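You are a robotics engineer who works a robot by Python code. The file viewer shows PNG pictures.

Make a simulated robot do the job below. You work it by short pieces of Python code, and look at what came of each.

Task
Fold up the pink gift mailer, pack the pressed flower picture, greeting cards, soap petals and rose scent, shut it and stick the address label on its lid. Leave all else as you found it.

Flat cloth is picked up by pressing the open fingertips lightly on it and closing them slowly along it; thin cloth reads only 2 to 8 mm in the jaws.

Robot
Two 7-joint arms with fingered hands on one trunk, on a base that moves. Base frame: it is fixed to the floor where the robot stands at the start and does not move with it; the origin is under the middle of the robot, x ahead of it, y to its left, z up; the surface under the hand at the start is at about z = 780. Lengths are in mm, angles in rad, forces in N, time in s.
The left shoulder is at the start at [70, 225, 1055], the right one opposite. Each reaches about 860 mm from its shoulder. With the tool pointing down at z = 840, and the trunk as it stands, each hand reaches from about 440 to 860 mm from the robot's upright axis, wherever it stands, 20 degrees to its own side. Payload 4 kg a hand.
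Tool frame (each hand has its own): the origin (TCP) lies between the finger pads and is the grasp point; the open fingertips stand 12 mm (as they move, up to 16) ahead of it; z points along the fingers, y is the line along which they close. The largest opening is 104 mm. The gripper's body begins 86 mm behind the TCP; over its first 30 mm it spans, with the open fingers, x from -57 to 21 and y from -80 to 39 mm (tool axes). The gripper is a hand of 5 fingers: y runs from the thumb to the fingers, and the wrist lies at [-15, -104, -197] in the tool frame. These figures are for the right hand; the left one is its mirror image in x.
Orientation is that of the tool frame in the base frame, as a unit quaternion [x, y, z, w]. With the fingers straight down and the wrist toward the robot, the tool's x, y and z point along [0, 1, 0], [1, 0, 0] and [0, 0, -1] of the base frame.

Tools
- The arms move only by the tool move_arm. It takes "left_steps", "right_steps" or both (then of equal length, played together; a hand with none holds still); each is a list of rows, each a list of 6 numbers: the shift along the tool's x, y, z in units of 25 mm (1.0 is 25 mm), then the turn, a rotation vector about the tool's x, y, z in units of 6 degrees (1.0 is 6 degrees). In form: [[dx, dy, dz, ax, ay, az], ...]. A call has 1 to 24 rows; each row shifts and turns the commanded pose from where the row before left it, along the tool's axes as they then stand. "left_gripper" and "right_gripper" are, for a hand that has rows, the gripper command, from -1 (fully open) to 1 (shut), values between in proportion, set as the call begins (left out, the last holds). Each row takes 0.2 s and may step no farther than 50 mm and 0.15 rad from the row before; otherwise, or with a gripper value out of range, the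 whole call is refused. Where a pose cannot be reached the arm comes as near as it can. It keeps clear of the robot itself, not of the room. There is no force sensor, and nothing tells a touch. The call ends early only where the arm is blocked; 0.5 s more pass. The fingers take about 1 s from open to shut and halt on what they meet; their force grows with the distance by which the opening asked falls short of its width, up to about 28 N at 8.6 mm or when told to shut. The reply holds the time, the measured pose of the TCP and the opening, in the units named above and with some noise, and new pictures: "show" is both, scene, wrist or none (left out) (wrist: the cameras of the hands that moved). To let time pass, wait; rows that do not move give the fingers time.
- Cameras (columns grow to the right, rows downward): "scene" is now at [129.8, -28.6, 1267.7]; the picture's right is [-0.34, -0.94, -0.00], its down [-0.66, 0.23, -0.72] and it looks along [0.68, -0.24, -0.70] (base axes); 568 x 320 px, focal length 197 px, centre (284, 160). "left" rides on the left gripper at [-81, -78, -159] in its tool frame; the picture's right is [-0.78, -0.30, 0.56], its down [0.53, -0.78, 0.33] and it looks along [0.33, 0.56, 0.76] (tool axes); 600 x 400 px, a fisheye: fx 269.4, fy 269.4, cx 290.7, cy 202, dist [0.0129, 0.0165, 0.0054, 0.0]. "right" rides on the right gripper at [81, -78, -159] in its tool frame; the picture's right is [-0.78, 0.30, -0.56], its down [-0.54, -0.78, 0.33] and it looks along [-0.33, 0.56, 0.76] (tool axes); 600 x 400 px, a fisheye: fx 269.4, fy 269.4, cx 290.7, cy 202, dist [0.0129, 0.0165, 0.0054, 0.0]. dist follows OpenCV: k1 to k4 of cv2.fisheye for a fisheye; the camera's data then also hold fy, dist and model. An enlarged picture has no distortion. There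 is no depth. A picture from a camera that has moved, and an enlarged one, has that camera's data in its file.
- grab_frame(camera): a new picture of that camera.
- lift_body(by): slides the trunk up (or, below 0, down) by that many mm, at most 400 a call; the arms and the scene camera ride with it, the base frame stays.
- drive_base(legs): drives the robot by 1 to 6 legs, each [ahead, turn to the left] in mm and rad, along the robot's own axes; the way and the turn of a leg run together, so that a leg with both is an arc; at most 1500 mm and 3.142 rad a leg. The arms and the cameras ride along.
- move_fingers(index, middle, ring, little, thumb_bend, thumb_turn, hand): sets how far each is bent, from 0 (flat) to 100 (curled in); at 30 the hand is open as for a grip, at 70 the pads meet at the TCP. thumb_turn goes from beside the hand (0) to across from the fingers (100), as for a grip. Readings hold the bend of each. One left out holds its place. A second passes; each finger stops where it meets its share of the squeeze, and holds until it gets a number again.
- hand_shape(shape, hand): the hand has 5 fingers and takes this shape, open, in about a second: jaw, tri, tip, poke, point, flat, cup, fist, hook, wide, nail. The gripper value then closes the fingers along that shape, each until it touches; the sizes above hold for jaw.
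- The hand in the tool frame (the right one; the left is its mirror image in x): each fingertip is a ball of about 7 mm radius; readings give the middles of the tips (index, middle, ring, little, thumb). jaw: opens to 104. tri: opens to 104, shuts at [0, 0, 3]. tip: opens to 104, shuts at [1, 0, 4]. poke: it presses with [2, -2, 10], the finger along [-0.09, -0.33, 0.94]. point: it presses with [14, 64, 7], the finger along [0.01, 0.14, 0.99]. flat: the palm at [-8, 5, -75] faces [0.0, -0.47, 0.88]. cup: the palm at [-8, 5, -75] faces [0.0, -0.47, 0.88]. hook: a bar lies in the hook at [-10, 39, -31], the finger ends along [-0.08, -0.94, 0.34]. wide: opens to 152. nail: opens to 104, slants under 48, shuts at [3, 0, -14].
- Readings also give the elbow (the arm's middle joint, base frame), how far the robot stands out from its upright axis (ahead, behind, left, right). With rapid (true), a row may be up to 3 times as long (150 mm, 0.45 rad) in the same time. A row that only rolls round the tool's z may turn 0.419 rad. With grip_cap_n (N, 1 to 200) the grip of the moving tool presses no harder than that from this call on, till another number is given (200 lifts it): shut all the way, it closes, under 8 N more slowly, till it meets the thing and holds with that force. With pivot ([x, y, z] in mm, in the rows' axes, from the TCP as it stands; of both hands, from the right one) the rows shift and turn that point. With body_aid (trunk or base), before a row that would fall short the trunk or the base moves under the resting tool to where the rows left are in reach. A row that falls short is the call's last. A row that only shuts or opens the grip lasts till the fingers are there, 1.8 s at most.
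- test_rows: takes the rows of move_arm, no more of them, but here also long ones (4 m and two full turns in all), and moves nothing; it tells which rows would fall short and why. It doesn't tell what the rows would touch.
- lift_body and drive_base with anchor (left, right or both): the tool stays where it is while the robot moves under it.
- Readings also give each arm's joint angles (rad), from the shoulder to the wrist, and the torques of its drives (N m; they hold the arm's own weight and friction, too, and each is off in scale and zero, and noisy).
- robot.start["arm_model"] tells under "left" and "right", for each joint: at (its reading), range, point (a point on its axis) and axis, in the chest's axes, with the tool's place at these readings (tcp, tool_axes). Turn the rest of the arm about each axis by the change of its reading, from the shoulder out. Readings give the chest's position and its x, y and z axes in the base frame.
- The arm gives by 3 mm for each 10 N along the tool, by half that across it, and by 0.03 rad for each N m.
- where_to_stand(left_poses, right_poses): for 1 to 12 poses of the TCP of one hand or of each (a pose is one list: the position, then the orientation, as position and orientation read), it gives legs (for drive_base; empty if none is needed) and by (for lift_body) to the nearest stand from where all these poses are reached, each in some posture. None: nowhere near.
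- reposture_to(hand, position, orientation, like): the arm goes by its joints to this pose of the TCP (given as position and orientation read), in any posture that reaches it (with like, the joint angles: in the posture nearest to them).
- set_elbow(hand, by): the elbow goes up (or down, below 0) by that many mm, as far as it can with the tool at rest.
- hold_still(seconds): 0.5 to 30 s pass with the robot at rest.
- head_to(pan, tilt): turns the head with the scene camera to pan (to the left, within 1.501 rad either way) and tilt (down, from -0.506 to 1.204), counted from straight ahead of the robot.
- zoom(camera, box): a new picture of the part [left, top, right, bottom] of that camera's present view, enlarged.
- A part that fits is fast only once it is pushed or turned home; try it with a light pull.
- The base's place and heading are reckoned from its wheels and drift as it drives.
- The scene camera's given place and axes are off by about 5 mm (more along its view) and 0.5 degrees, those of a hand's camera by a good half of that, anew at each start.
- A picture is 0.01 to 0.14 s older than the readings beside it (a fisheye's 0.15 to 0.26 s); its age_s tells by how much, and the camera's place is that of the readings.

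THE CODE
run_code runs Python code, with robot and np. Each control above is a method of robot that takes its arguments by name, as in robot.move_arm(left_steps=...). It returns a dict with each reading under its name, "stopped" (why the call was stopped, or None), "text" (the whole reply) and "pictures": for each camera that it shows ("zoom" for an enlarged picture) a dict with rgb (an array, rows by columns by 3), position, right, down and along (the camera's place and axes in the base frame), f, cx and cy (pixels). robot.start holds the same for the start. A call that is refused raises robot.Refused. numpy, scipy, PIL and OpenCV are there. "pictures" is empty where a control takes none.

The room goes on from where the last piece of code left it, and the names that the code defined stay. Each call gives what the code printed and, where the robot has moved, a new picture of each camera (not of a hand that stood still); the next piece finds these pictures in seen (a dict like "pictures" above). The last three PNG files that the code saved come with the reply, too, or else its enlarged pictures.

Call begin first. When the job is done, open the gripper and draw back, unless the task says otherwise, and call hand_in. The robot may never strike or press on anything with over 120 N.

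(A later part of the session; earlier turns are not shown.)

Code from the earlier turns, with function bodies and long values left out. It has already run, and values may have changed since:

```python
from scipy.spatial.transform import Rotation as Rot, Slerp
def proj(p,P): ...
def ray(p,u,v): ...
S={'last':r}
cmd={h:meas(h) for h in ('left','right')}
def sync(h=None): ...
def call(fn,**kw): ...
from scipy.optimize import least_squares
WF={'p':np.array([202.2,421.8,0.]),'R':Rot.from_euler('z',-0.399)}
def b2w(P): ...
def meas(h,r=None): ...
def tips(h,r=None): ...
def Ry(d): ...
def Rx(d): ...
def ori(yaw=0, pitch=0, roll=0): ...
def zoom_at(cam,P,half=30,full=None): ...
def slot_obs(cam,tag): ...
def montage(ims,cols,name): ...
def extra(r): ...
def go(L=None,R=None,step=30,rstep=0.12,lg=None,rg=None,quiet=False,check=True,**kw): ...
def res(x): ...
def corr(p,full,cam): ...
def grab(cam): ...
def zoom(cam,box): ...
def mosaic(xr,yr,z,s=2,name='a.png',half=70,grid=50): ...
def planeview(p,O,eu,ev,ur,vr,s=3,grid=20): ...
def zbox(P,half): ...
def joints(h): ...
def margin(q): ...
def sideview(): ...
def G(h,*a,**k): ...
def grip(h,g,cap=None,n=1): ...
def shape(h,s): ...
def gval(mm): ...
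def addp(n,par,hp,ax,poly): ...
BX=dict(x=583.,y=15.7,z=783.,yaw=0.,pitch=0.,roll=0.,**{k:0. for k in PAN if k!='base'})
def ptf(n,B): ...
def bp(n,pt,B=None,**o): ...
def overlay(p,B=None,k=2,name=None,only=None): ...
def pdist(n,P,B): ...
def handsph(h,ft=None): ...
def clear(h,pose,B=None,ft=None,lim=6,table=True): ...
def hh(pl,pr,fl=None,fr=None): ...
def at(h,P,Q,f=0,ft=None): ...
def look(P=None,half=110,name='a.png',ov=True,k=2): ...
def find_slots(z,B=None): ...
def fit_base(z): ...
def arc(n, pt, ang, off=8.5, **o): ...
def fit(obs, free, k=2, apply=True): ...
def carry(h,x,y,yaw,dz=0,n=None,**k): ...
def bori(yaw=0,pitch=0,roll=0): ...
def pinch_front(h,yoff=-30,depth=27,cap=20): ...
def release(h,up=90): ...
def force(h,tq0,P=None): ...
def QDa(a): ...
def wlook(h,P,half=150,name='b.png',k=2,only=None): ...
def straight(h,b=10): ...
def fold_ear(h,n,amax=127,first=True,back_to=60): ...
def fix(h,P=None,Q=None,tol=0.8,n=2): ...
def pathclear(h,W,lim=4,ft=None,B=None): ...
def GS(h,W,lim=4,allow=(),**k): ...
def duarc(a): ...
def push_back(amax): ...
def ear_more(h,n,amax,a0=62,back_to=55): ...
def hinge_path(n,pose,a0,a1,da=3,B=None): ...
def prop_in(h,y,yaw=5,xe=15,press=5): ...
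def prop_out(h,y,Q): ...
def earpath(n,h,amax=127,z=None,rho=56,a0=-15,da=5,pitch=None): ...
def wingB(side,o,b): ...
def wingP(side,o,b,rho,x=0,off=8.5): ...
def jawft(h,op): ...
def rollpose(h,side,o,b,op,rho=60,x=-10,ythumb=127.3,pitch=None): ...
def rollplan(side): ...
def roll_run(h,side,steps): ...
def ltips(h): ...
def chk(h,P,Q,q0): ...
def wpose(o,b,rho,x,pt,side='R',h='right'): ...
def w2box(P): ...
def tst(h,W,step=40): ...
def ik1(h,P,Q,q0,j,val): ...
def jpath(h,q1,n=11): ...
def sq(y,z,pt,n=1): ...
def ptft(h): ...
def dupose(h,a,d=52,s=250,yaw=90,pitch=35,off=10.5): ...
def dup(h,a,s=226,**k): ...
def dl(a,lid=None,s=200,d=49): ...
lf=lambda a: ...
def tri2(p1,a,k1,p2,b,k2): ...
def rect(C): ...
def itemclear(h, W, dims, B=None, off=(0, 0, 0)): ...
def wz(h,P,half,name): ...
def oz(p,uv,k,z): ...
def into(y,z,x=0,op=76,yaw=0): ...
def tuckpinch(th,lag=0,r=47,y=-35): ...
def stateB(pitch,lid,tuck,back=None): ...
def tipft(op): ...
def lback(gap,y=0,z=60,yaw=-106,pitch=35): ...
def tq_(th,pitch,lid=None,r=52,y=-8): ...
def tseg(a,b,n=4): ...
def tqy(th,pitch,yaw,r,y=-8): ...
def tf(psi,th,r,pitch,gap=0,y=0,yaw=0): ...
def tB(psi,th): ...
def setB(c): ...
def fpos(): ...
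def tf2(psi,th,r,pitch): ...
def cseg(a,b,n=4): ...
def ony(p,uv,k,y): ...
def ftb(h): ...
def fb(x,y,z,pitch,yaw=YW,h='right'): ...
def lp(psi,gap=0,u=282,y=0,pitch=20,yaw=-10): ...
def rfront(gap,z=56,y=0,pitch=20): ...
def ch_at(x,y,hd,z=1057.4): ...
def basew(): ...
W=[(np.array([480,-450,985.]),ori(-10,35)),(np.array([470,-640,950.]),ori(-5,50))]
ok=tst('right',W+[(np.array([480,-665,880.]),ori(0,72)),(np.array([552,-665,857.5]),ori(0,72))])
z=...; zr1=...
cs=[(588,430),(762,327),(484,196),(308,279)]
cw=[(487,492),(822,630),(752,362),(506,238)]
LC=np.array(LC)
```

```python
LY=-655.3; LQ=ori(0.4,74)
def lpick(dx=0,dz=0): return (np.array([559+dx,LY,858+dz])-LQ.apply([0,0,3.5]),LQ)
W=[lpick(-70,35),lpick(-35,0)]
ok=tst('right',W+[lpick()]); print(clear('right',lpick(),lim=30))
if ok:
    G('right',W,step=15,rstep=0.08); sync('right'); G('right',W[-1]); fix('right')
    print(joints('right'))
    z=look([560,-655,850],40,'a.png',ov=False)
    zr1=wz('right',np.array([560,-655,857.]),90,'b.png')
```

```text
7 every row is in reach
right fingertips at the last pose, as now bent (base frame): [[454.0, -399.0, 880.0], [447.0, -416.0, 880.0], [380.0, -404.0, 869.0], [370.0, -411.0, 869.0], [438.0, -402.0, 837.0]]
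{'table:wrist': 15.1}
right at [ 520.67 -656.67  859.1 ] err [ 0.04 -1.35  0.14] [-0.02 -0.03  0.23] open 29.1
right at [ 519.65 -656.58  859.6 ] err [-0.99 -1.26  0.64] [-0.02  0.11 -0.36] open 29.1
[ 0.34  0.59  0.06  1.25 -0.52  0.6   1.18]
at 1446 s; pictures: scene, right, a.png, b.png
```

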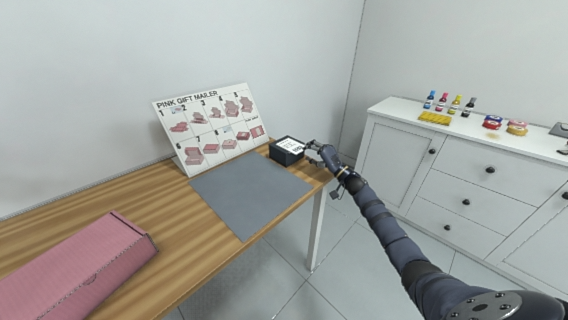

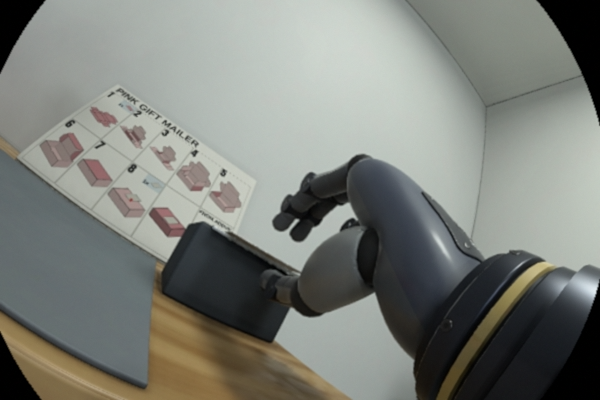

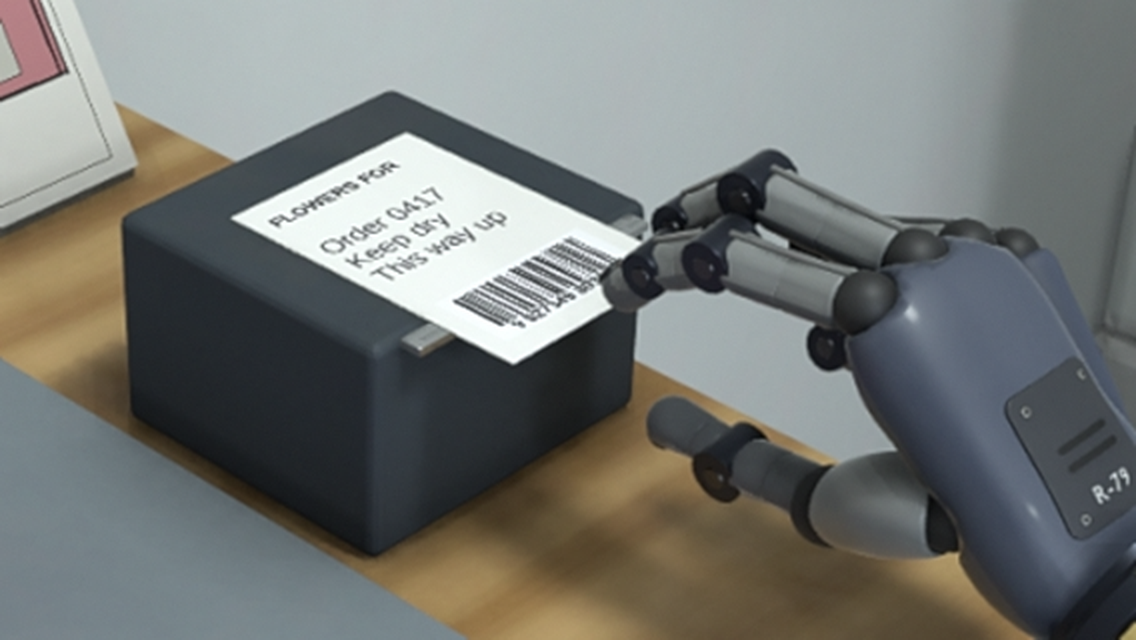

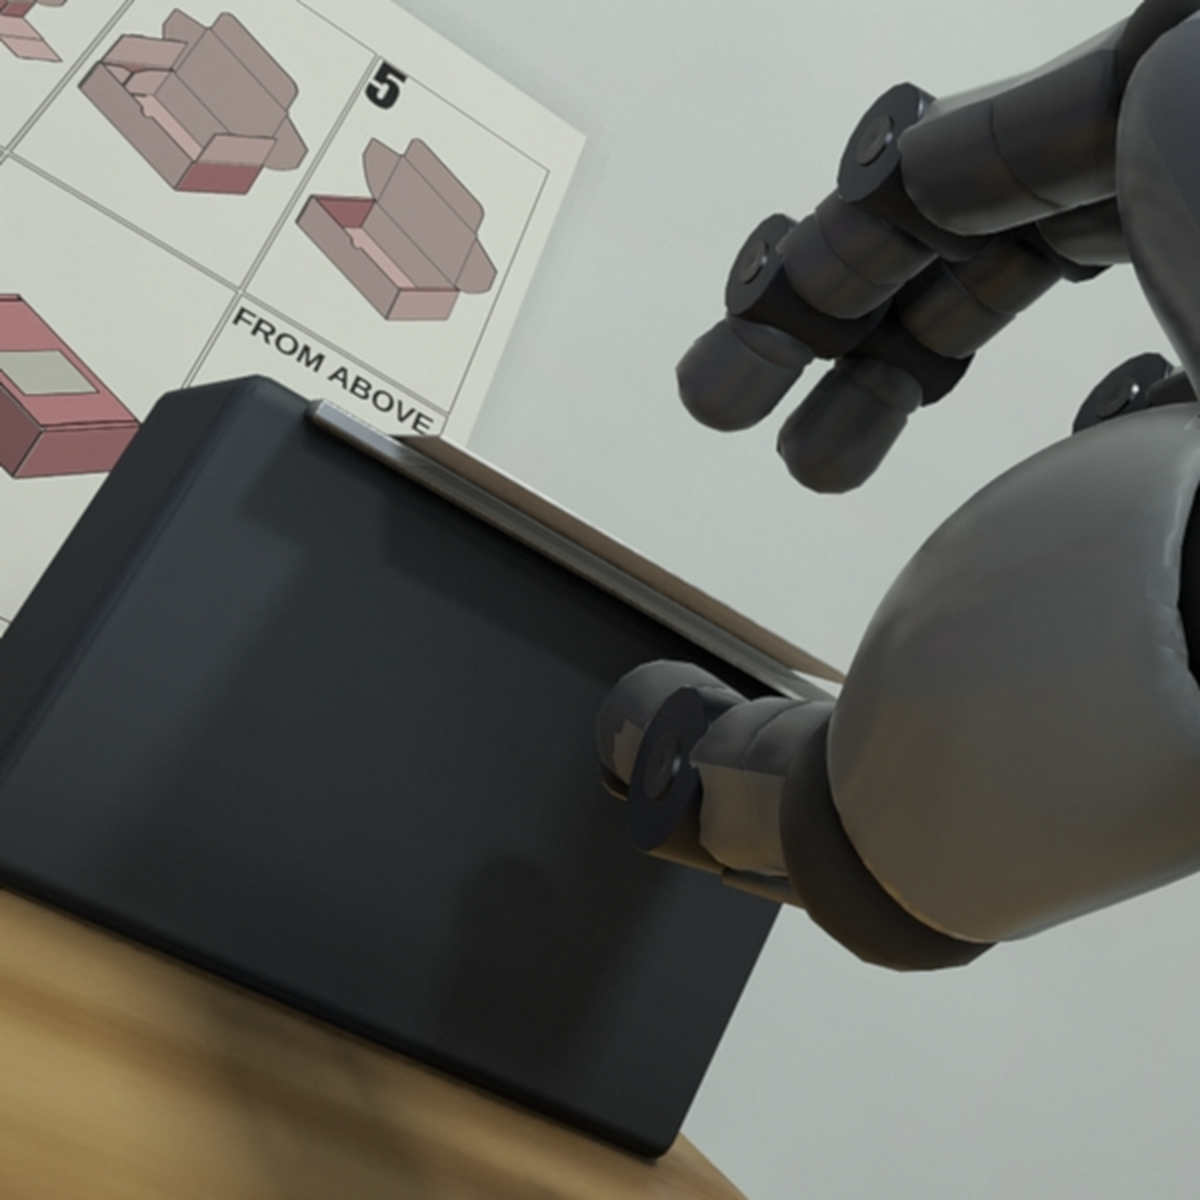

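```python
r=tri2(z,(513,363),2,zr1,(440,436),2); print(r)
o,d=ray(zr1,440/2-.5,436/2-.5); print('at x=548.2',o+d*(548.2-o[0])/d[0])
print(tips('right'))
for t in tips('right')[[0,1,4]]: print((proj(zr1,t)+.5)*2,(proj(z,t)+.5)*2)
print(b2w(S['last']['right_elbow']))
G('right',lpick(),step=6); fix('right')
z=look([560,-655,850],35,'a.png',ov=False)
zr1=wz('right',np.array([560,-655,857.]),70,'b.png')
```

```text
(array([ 550.35, -620.59,  855.52]), [0.4, 0.4])
at x=548.2 [ 548.2  -619.78  854.96]
[[ 530.96 -644.02  877.84]
 [ 531.18 -662.62  877.96]
 [ 465.66 -678.71  866.43]
 [ 458.82 -690.38  867.18]
 [ 517.41 -653.62  835.05]]
[721.63 373.99] [624.65 290.55]
[830.89 444.08] [668.47 265.46]
[668.69 730.46] [675.1  426.11]
[  42.86 -501.17  800.8 ]
right at [ 555.63 -652.56  858.2 ] err [-0.    2.76 -0.76] [-0.07 -0.1   0.19] open 29.1
at 1448 s; pictures: scene, right, a.png, b.png
```

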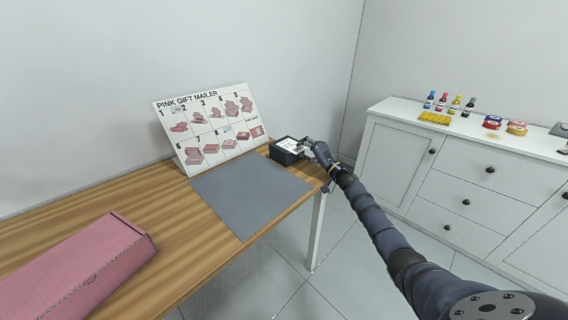

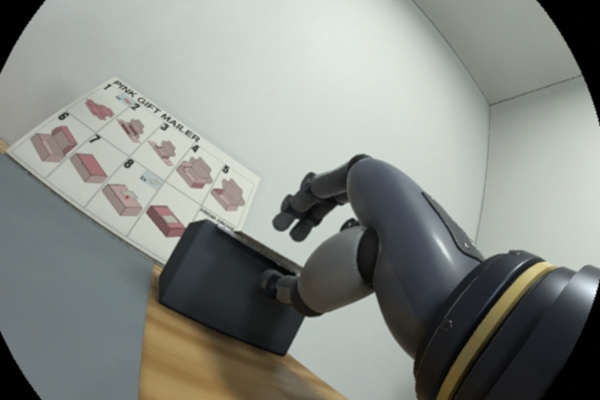

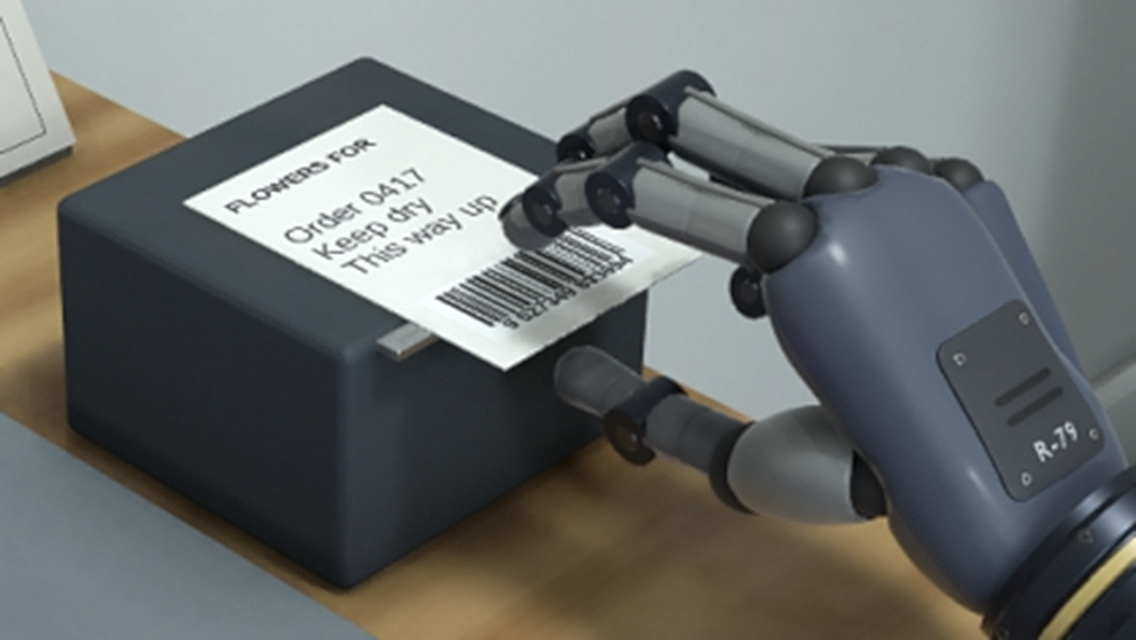

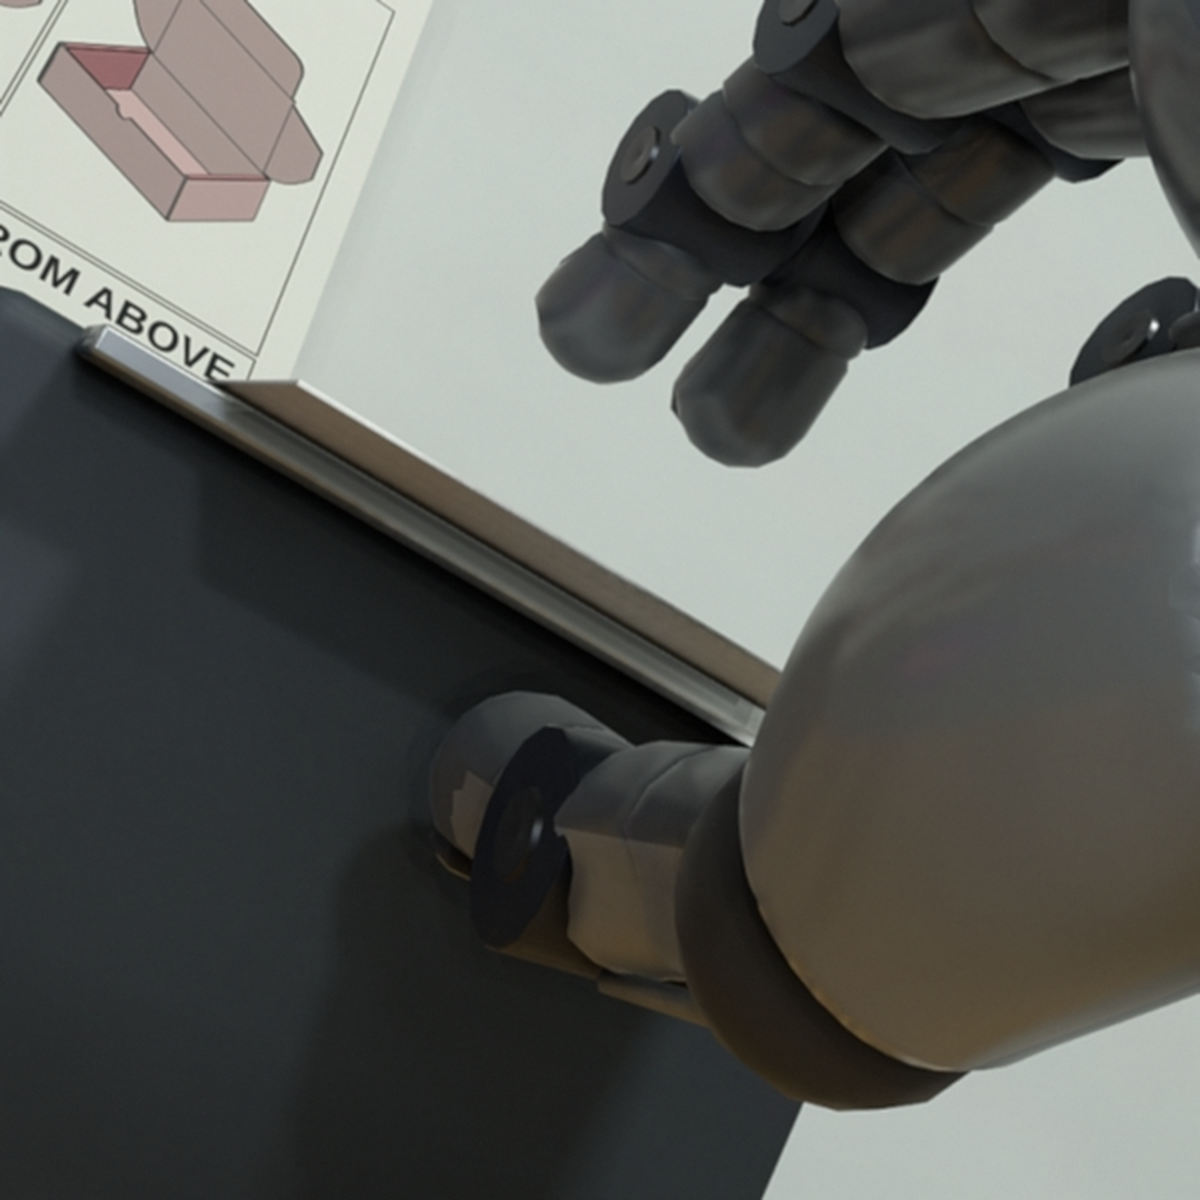

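```python
r=tri2(z,(505,370),2,zr1,(297,380),2); print(r)
c=r[0]
P,Q=meas('right'); tgt=np.array([c[0]+11,c[1]-37.5,c[2]])-LQ.apply([0,0,3.5]); print(P,tgt)
sync('right'); G('right',(tgt,LQ),step=3); fix('right')
grip('right',gval(12),cap=10,n=3)
print(meas('right')[0],tips('right')[[0,1,4]])
z=look([560,-655,850],35,'a.png',ov=False)
zr1=wz('right',np.array([560,-655,857.]),70,'b.png')
```

```text
(array([ 549.72, -619.08,  855.47]), [1.2, 1.2])
[ 555.96 -654.28  858.4 ] [ 557.36 -656.6   856.44]
right at [ 557.23 -655.9   859.9 ] err [-0.12  0.7   3.46] [ 0.29 -0.26  0.02] open 29.1
right opening 11.3 {}
[ 558.41 -658.77  855.5 ] [[ 565.57 -650.02  866.65]
 [ 565.58 -667.82  867.62]
 [ 558.35 -659.37  842.52]]
at 1451 s; pictures: scene, right, a.png, b.png
```

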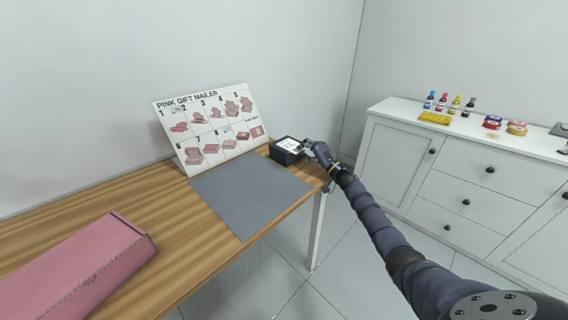

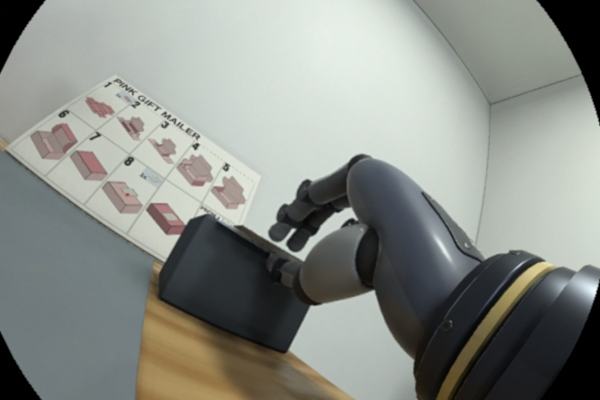

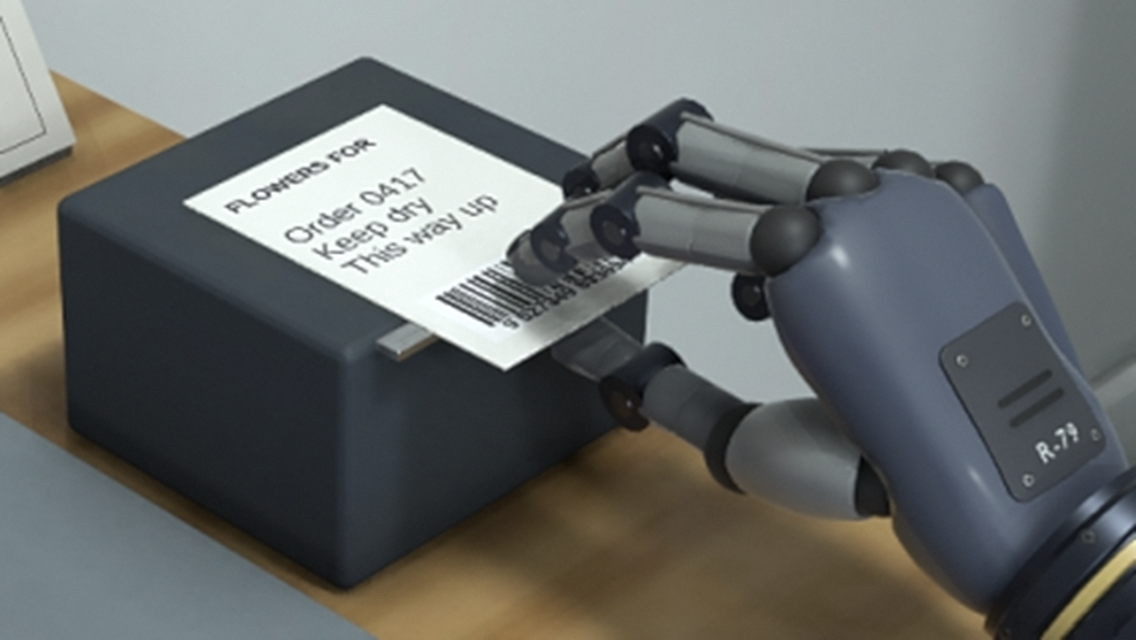

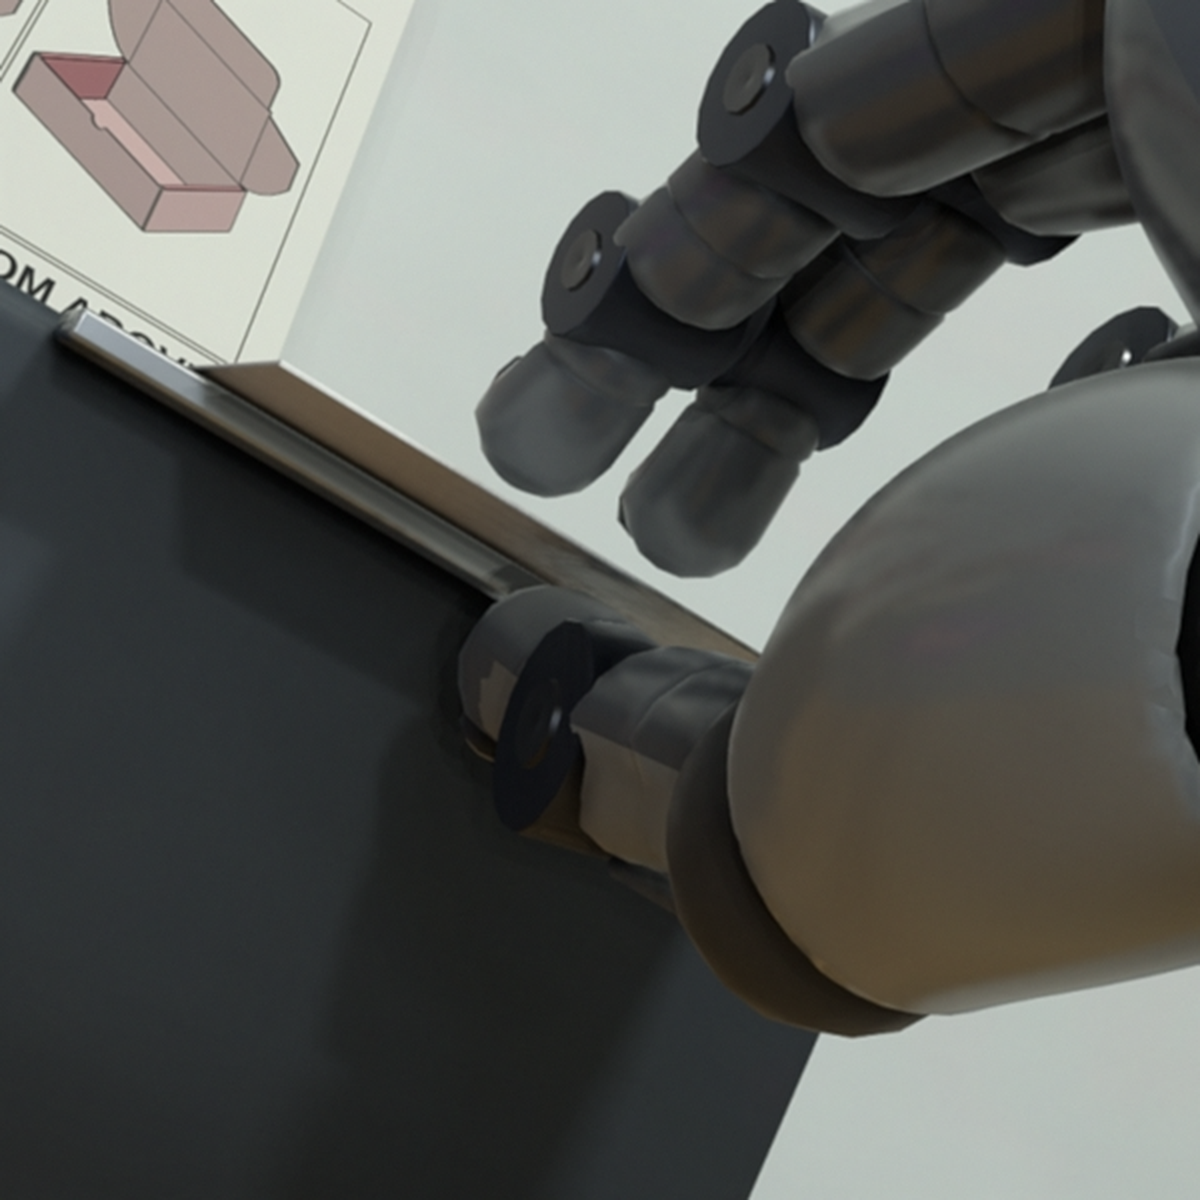

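```python
grip('right',1,cap=12,n=4)
print(meas('right')[0],tips('right')[[0,1,4]])
z=look([560,-655,850],35,'a.png',ov=False)
zr1=wz('right',np.array([560,-655,857.]),70,'b.png')
```

```text
right opening 0.1 {}
[ 558.65 -658.34  856.  ] [[ 564.07 -650.4   859.11]
 [ 564.56 -666.8   860.46]
 [ 559.09 -657.93  849.21]]
at 1453 s; pictures: scene, right, a.png, b.png
```

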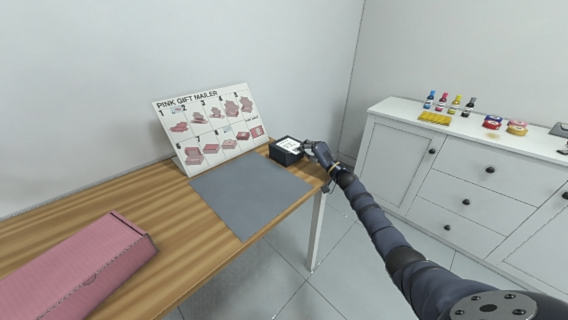

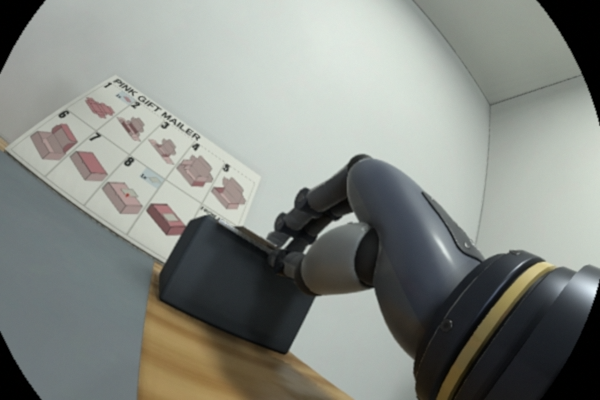

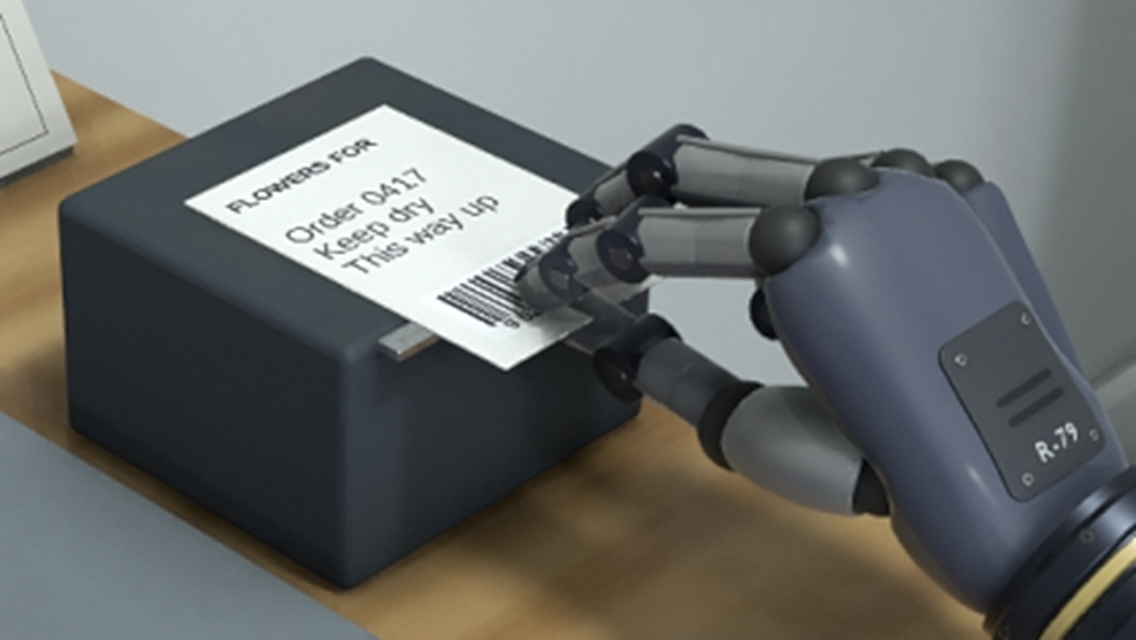

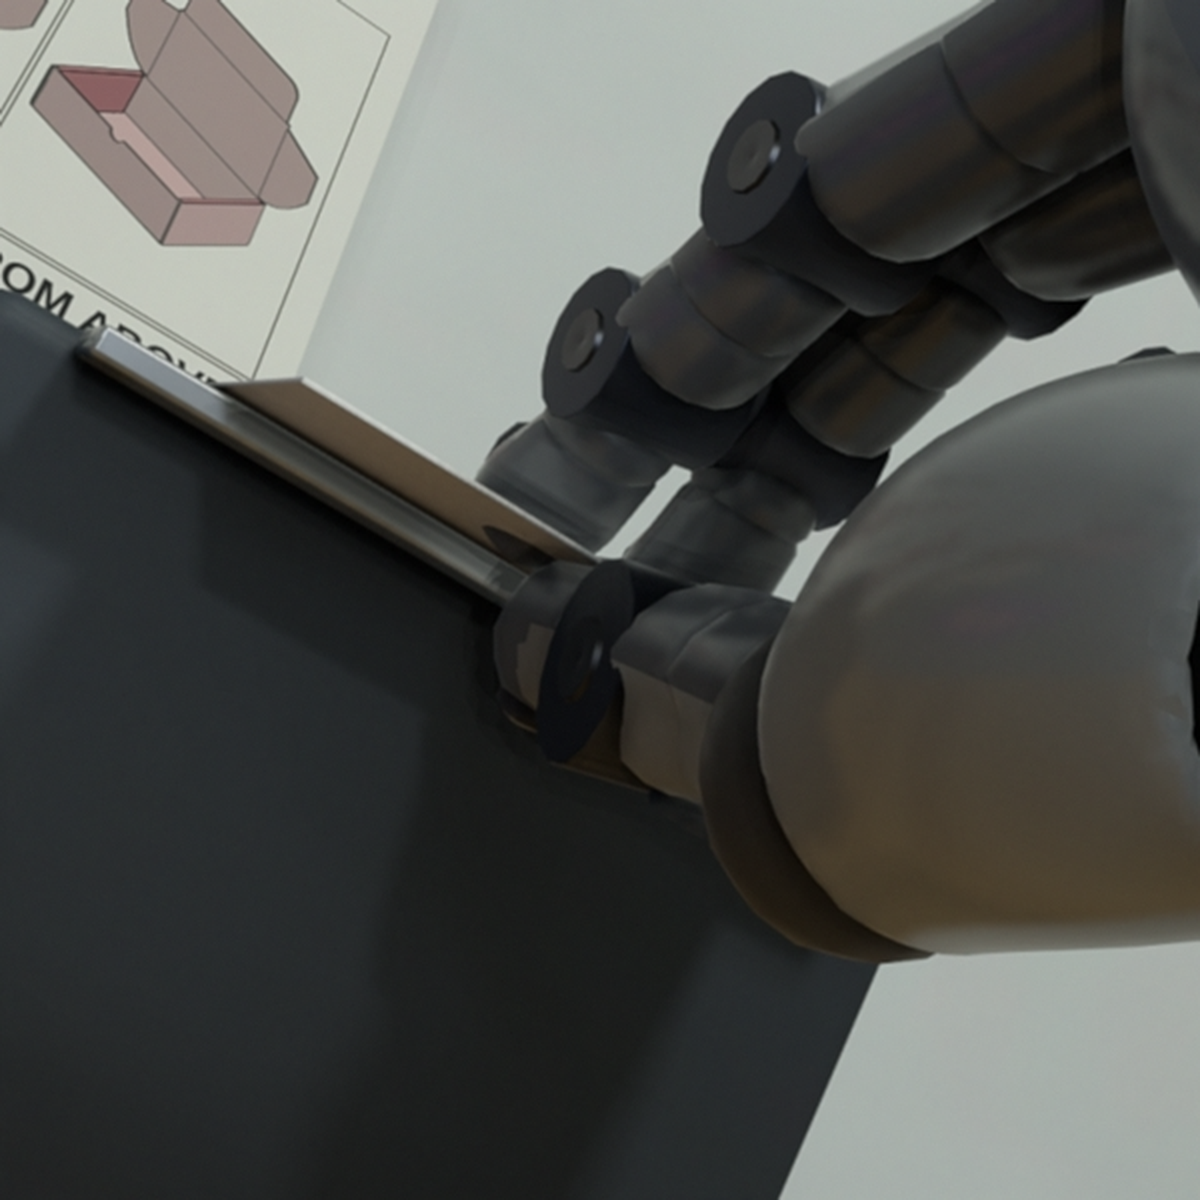

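```python
tq0=np.array(S['last']['right_joint torques'])
P0,Q0=cmd['right']
G('right',(P0+[-12,0,2],Q0),step=2.5); print(force('right',tq0))
z=look([560,-655,850],35,'a.png',ov=False)
zr1=wz('right',np.array([560,-655,857.]),70,'b.png')
```

```text
right at [ 546.24 -657.52  857.4 ] err [ 0.88 -0.92 -1.04] [ 0.03  0.1  -0.01] open 0.1
[-2.49 -1.07 -0.26]
at 1454 s; pictures: scene, right, a.png, b.png
```

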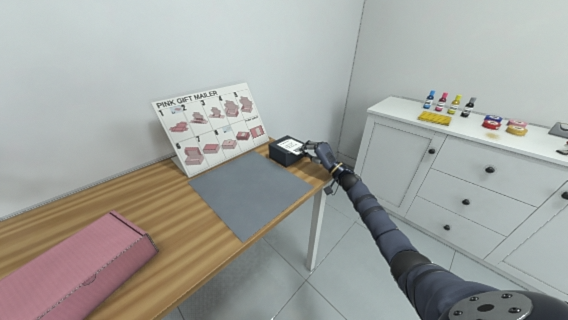

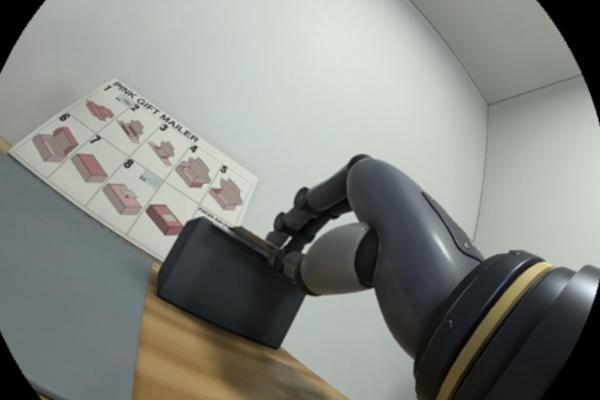

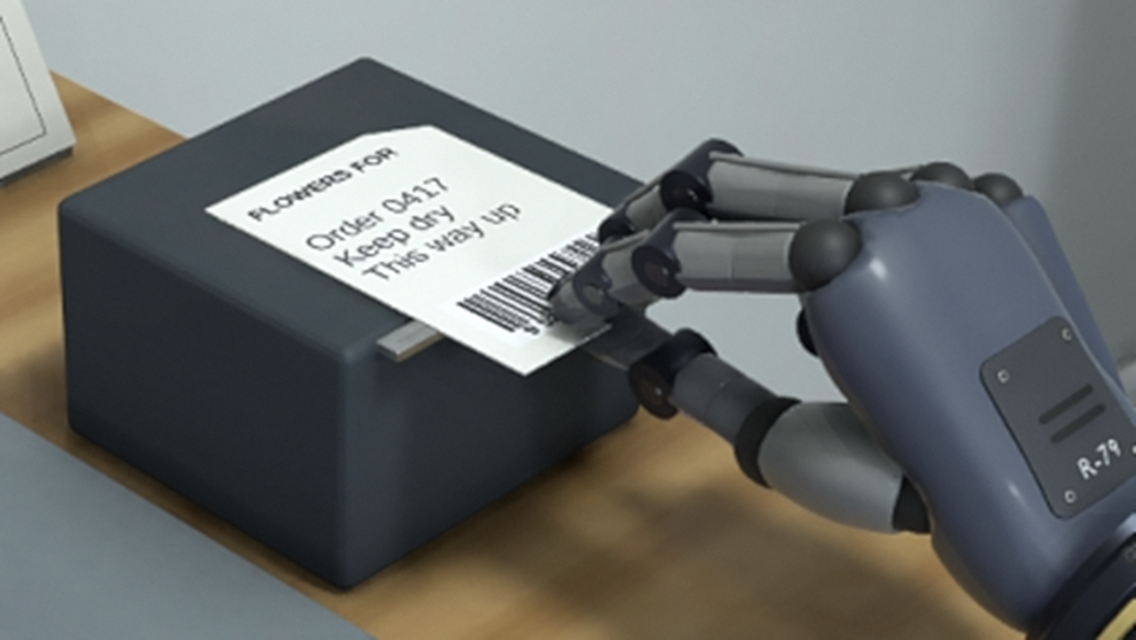

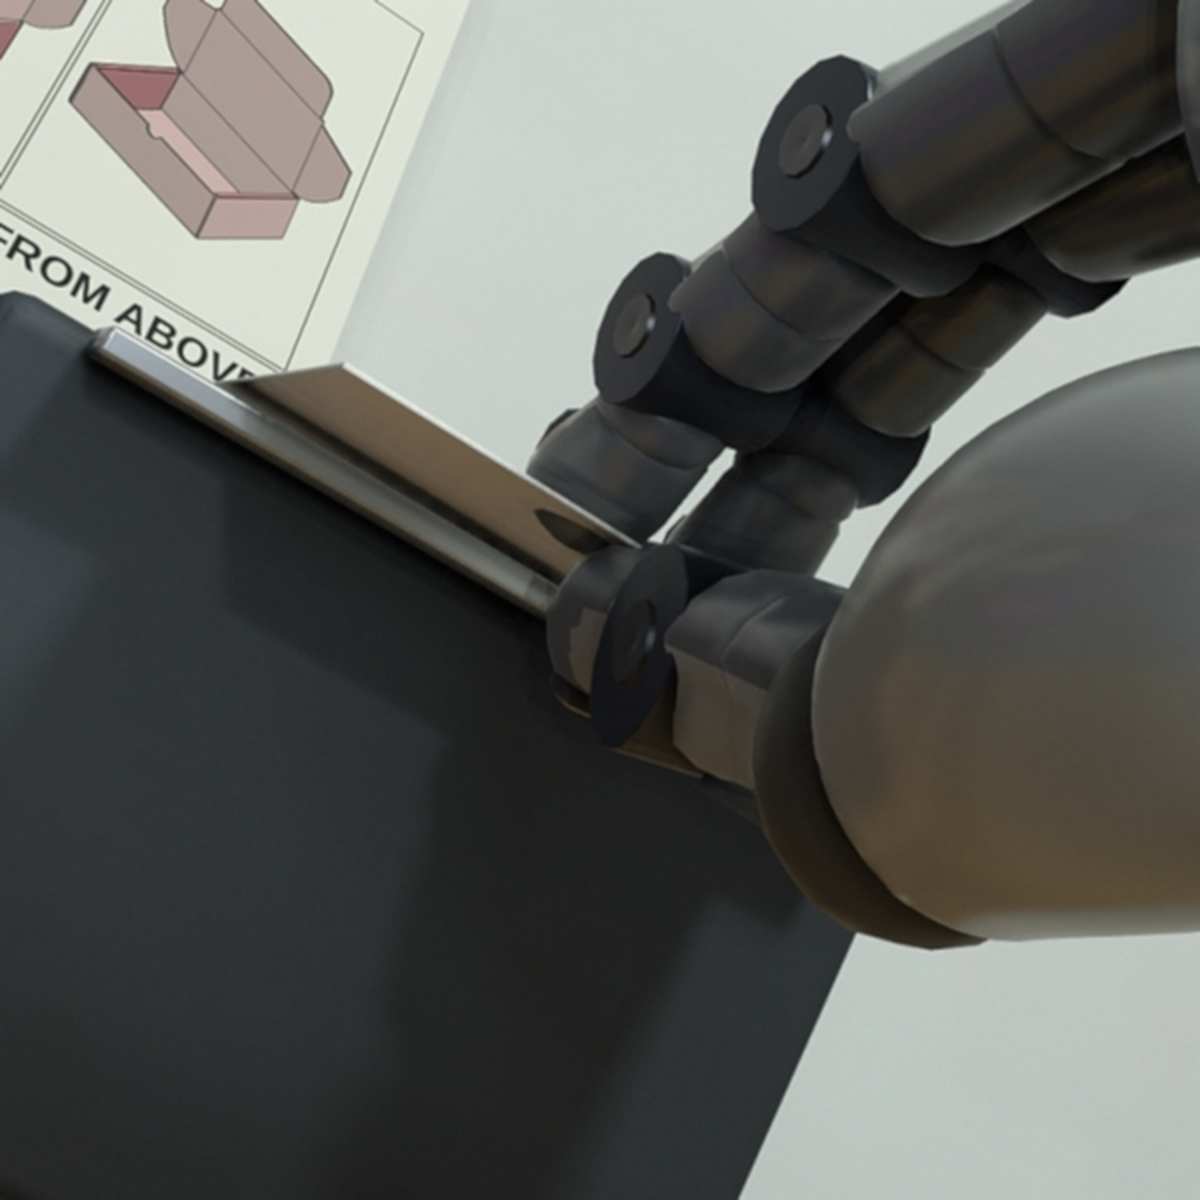

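```python
P0,Q0=cmd['right']
G('right',[(P0+[-3,0,15],Q0),(P0+[-10,0,40],Q0),(P0+[-25,0,70],Q0)],step=5)
z=look([580,-655,900],45,'a.png',ov=False)
zr1=wz('right',meas('right')[0]+[40,0,-10],90,'b.png')
```

```text
right at [ 520.24 -656.43  927.  ] err [-0.12  0.17 -1.44] [ 0.03  0.1  -0.01] open 0.1
at 1458 s; pictures: scene, right, a.png, b.png
```

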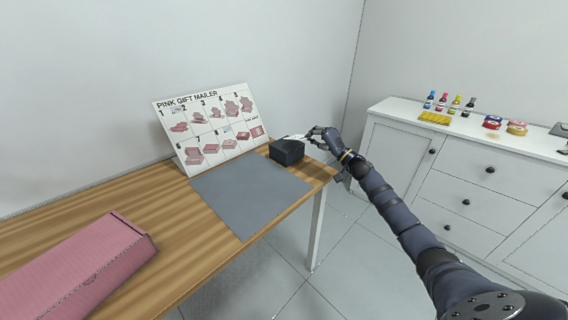

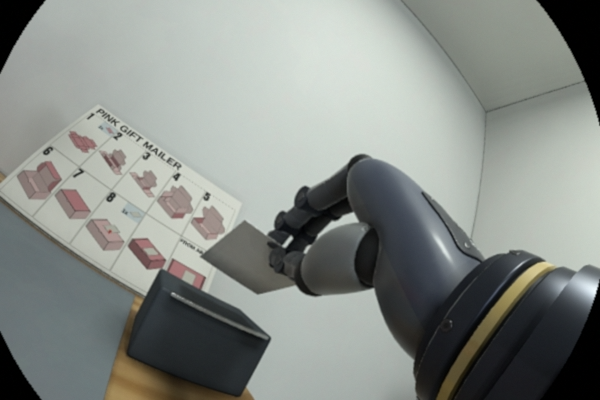

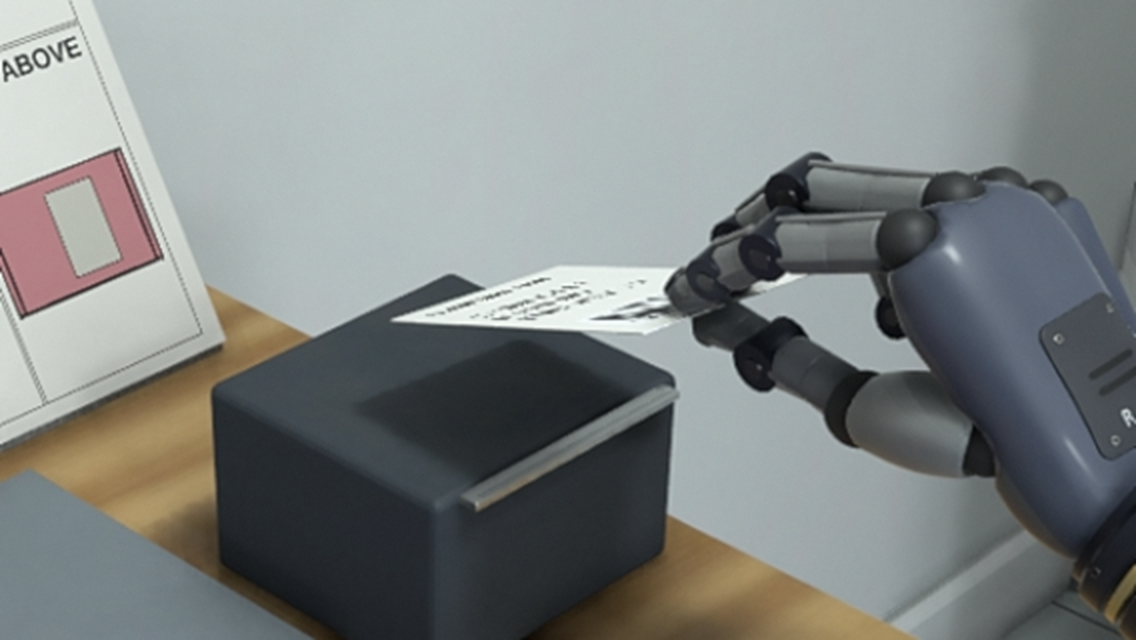

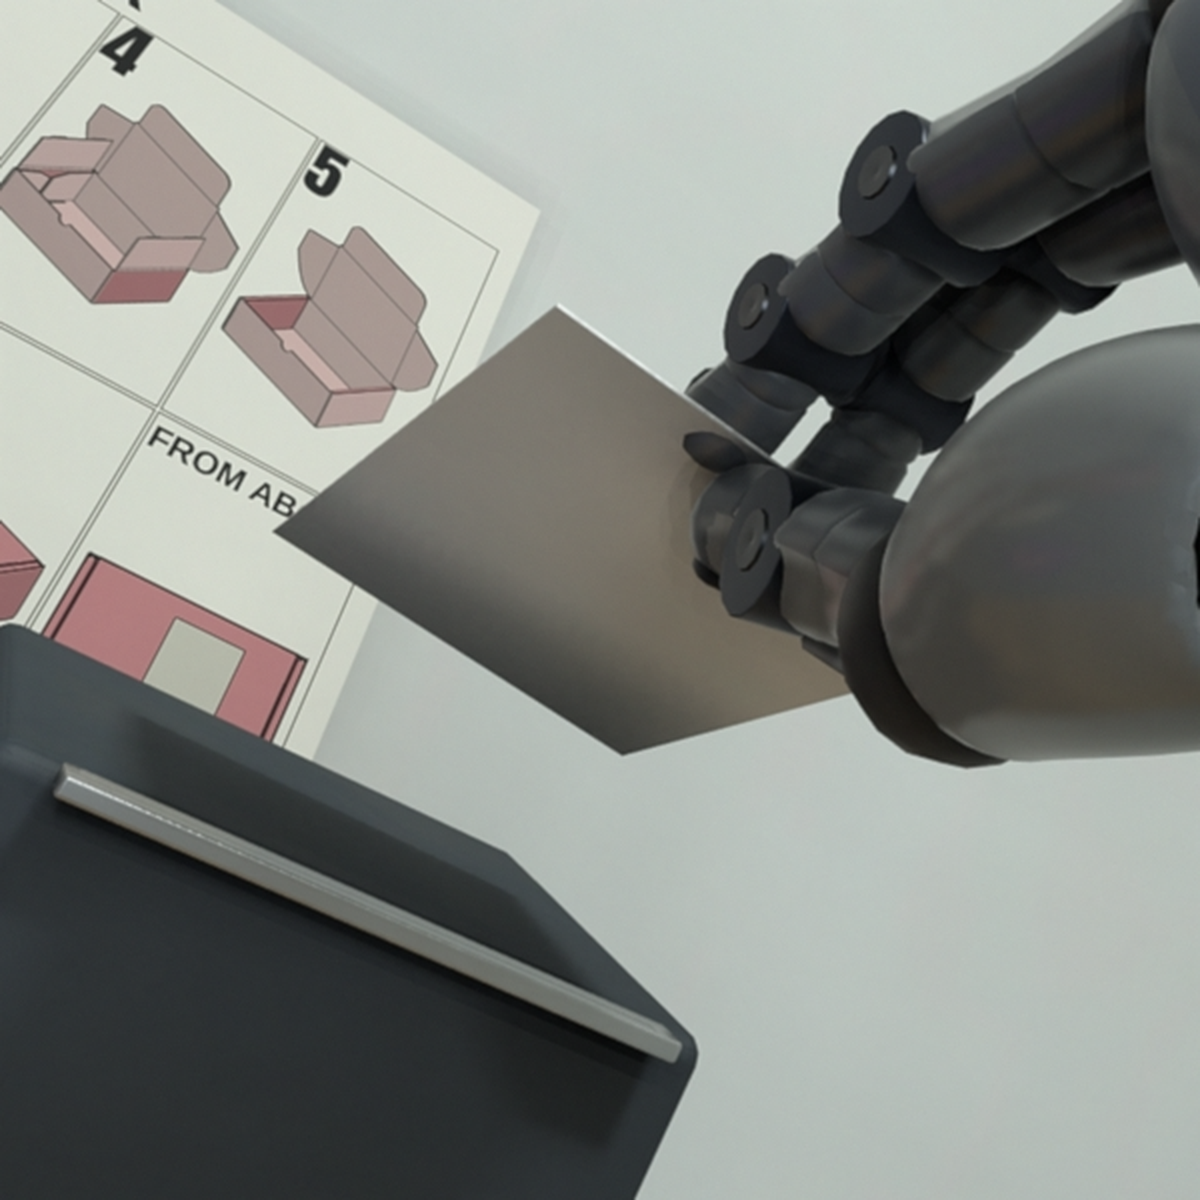

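```python
LW,LL=75.5,113.5
LCN=np.array([[-LL/2,LW/2,0],[-LL/2,-LW/2,0],[LL/2,-LW/2,0],[LL/2,LW/2,0]])  # near-left, near-right, far-right, far-left
def fitlabel(obs,x0=None):
    Ph,Qh=meas('right')
    def pose(v): return v[:3],Rot.from_rotvec(v[3:])
    def f(v):
        p,R=pose(v); return np.concatenate([((proj(pic,p+R.apply(LCN[i]))+.5)*2-np.array(uv))*w for pic,i,uv,w in obs])
    if x0 is None: x0=np.r_[Ph+Qh.apply([0,0,50]),(Qh*Rot.from_matrix(np.array([[0,0,1],[1,0,0],[0,1,0]]).T)).as_rotvec()]
    s=least_squares(f,x0); p,R=pose(s.x); print('res',s.fun.round(0))
    return p,R
p,R=fitlabel([(zr1,0,(557,305),1),(zr1,3,(274,532),1),(zr1,2,(623,755),1),(z,0,(643,335),.5),(z,3,(392,320),.5),(z,2,(558,265),.5)])
print(p,R.as_euler('ZYX',degrees=True))
Ph,Qh=meas('right'); LT=(Qh.inv().apply(p-Ph),Qh.inv()*R); print(LT[0],LT[1].as_matrix())
print(Qh.inv().apply(p+R.apply(LCN)-Ph))
```

```text
res [ 1. -0.  1. -0.  0. -0. -2.  2. -2.  2. -0.  2.]
[ 572.23 -658.02  909.2 ] [-1.33 19.46  4.92]
[-1.96 -2.69 54.88] [[-0.03  1.   -0.1 ]
 [-0.06  0.09  0.99]
 [ 1.    0.03  0.06]]
[[ 37.22   4.16  -0.47]
 [-37.91  -2.88  -3.02]
 [-41.14  -9.54 110.23]
 [ 33.99  -2.49 112.79]]
at 1458 s; pictures: none, as the robot has not moved
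```

```python
for n,a,b in [('IP',(757,368),(752,540))]:
    r=tri2(z,a,2,zr1,b,2); print(n,Qh.inv().apply(r[0]-Ph),r[1])
W=[(np.array([490,-600,950.]),ori(0,74)),(np.array([500,-430,950.]),ori(0,74))]
if tst('right',W):
    G('right',W,step=20); print(joints('right'))
    call('drive_base',legs=[[0,np.radians(17)]]); sync(); print(basew())
    call('head_to',pan=0.05,tilt=0.75)
    z=look([BX['x'],BX['y'],830],70,'a.png')
    zr1=wz('right',meas('right')[0]+[40,0,-10],90,'b.png')
    print(meas('right')[0],meas('left')[0])
```

```text
IP [  9.19 -14.67 -16.39] [1.5, 1.5]
7 every row is in reach
right fingertips at the last pose, as now bent (base frame): [[493.0, -171.0, 955.0], [486.0, -186.0, 953.0], [416.0, -172.0, 964.0], [406.0, -181.0, 964.0], [486.0, -176.0, 944.0]]
right at [ 501.05 -430.74  948.1 ] err [ 1.05 -0.74 -1.9 ] [ 0.03  0.05 -0.13] open 0.1
[ 0.17  0.64 -0.26  2.08 -0.65 -0.21  1.3 ]
(array([ -2.1, -59. ]), np.float64(-1.6))
[ 586.67 -273.47  948.7 ] [495.89 295.78 990.3 ]
at 1464 s; pictures: scene, right, left, a.png, b.png
```

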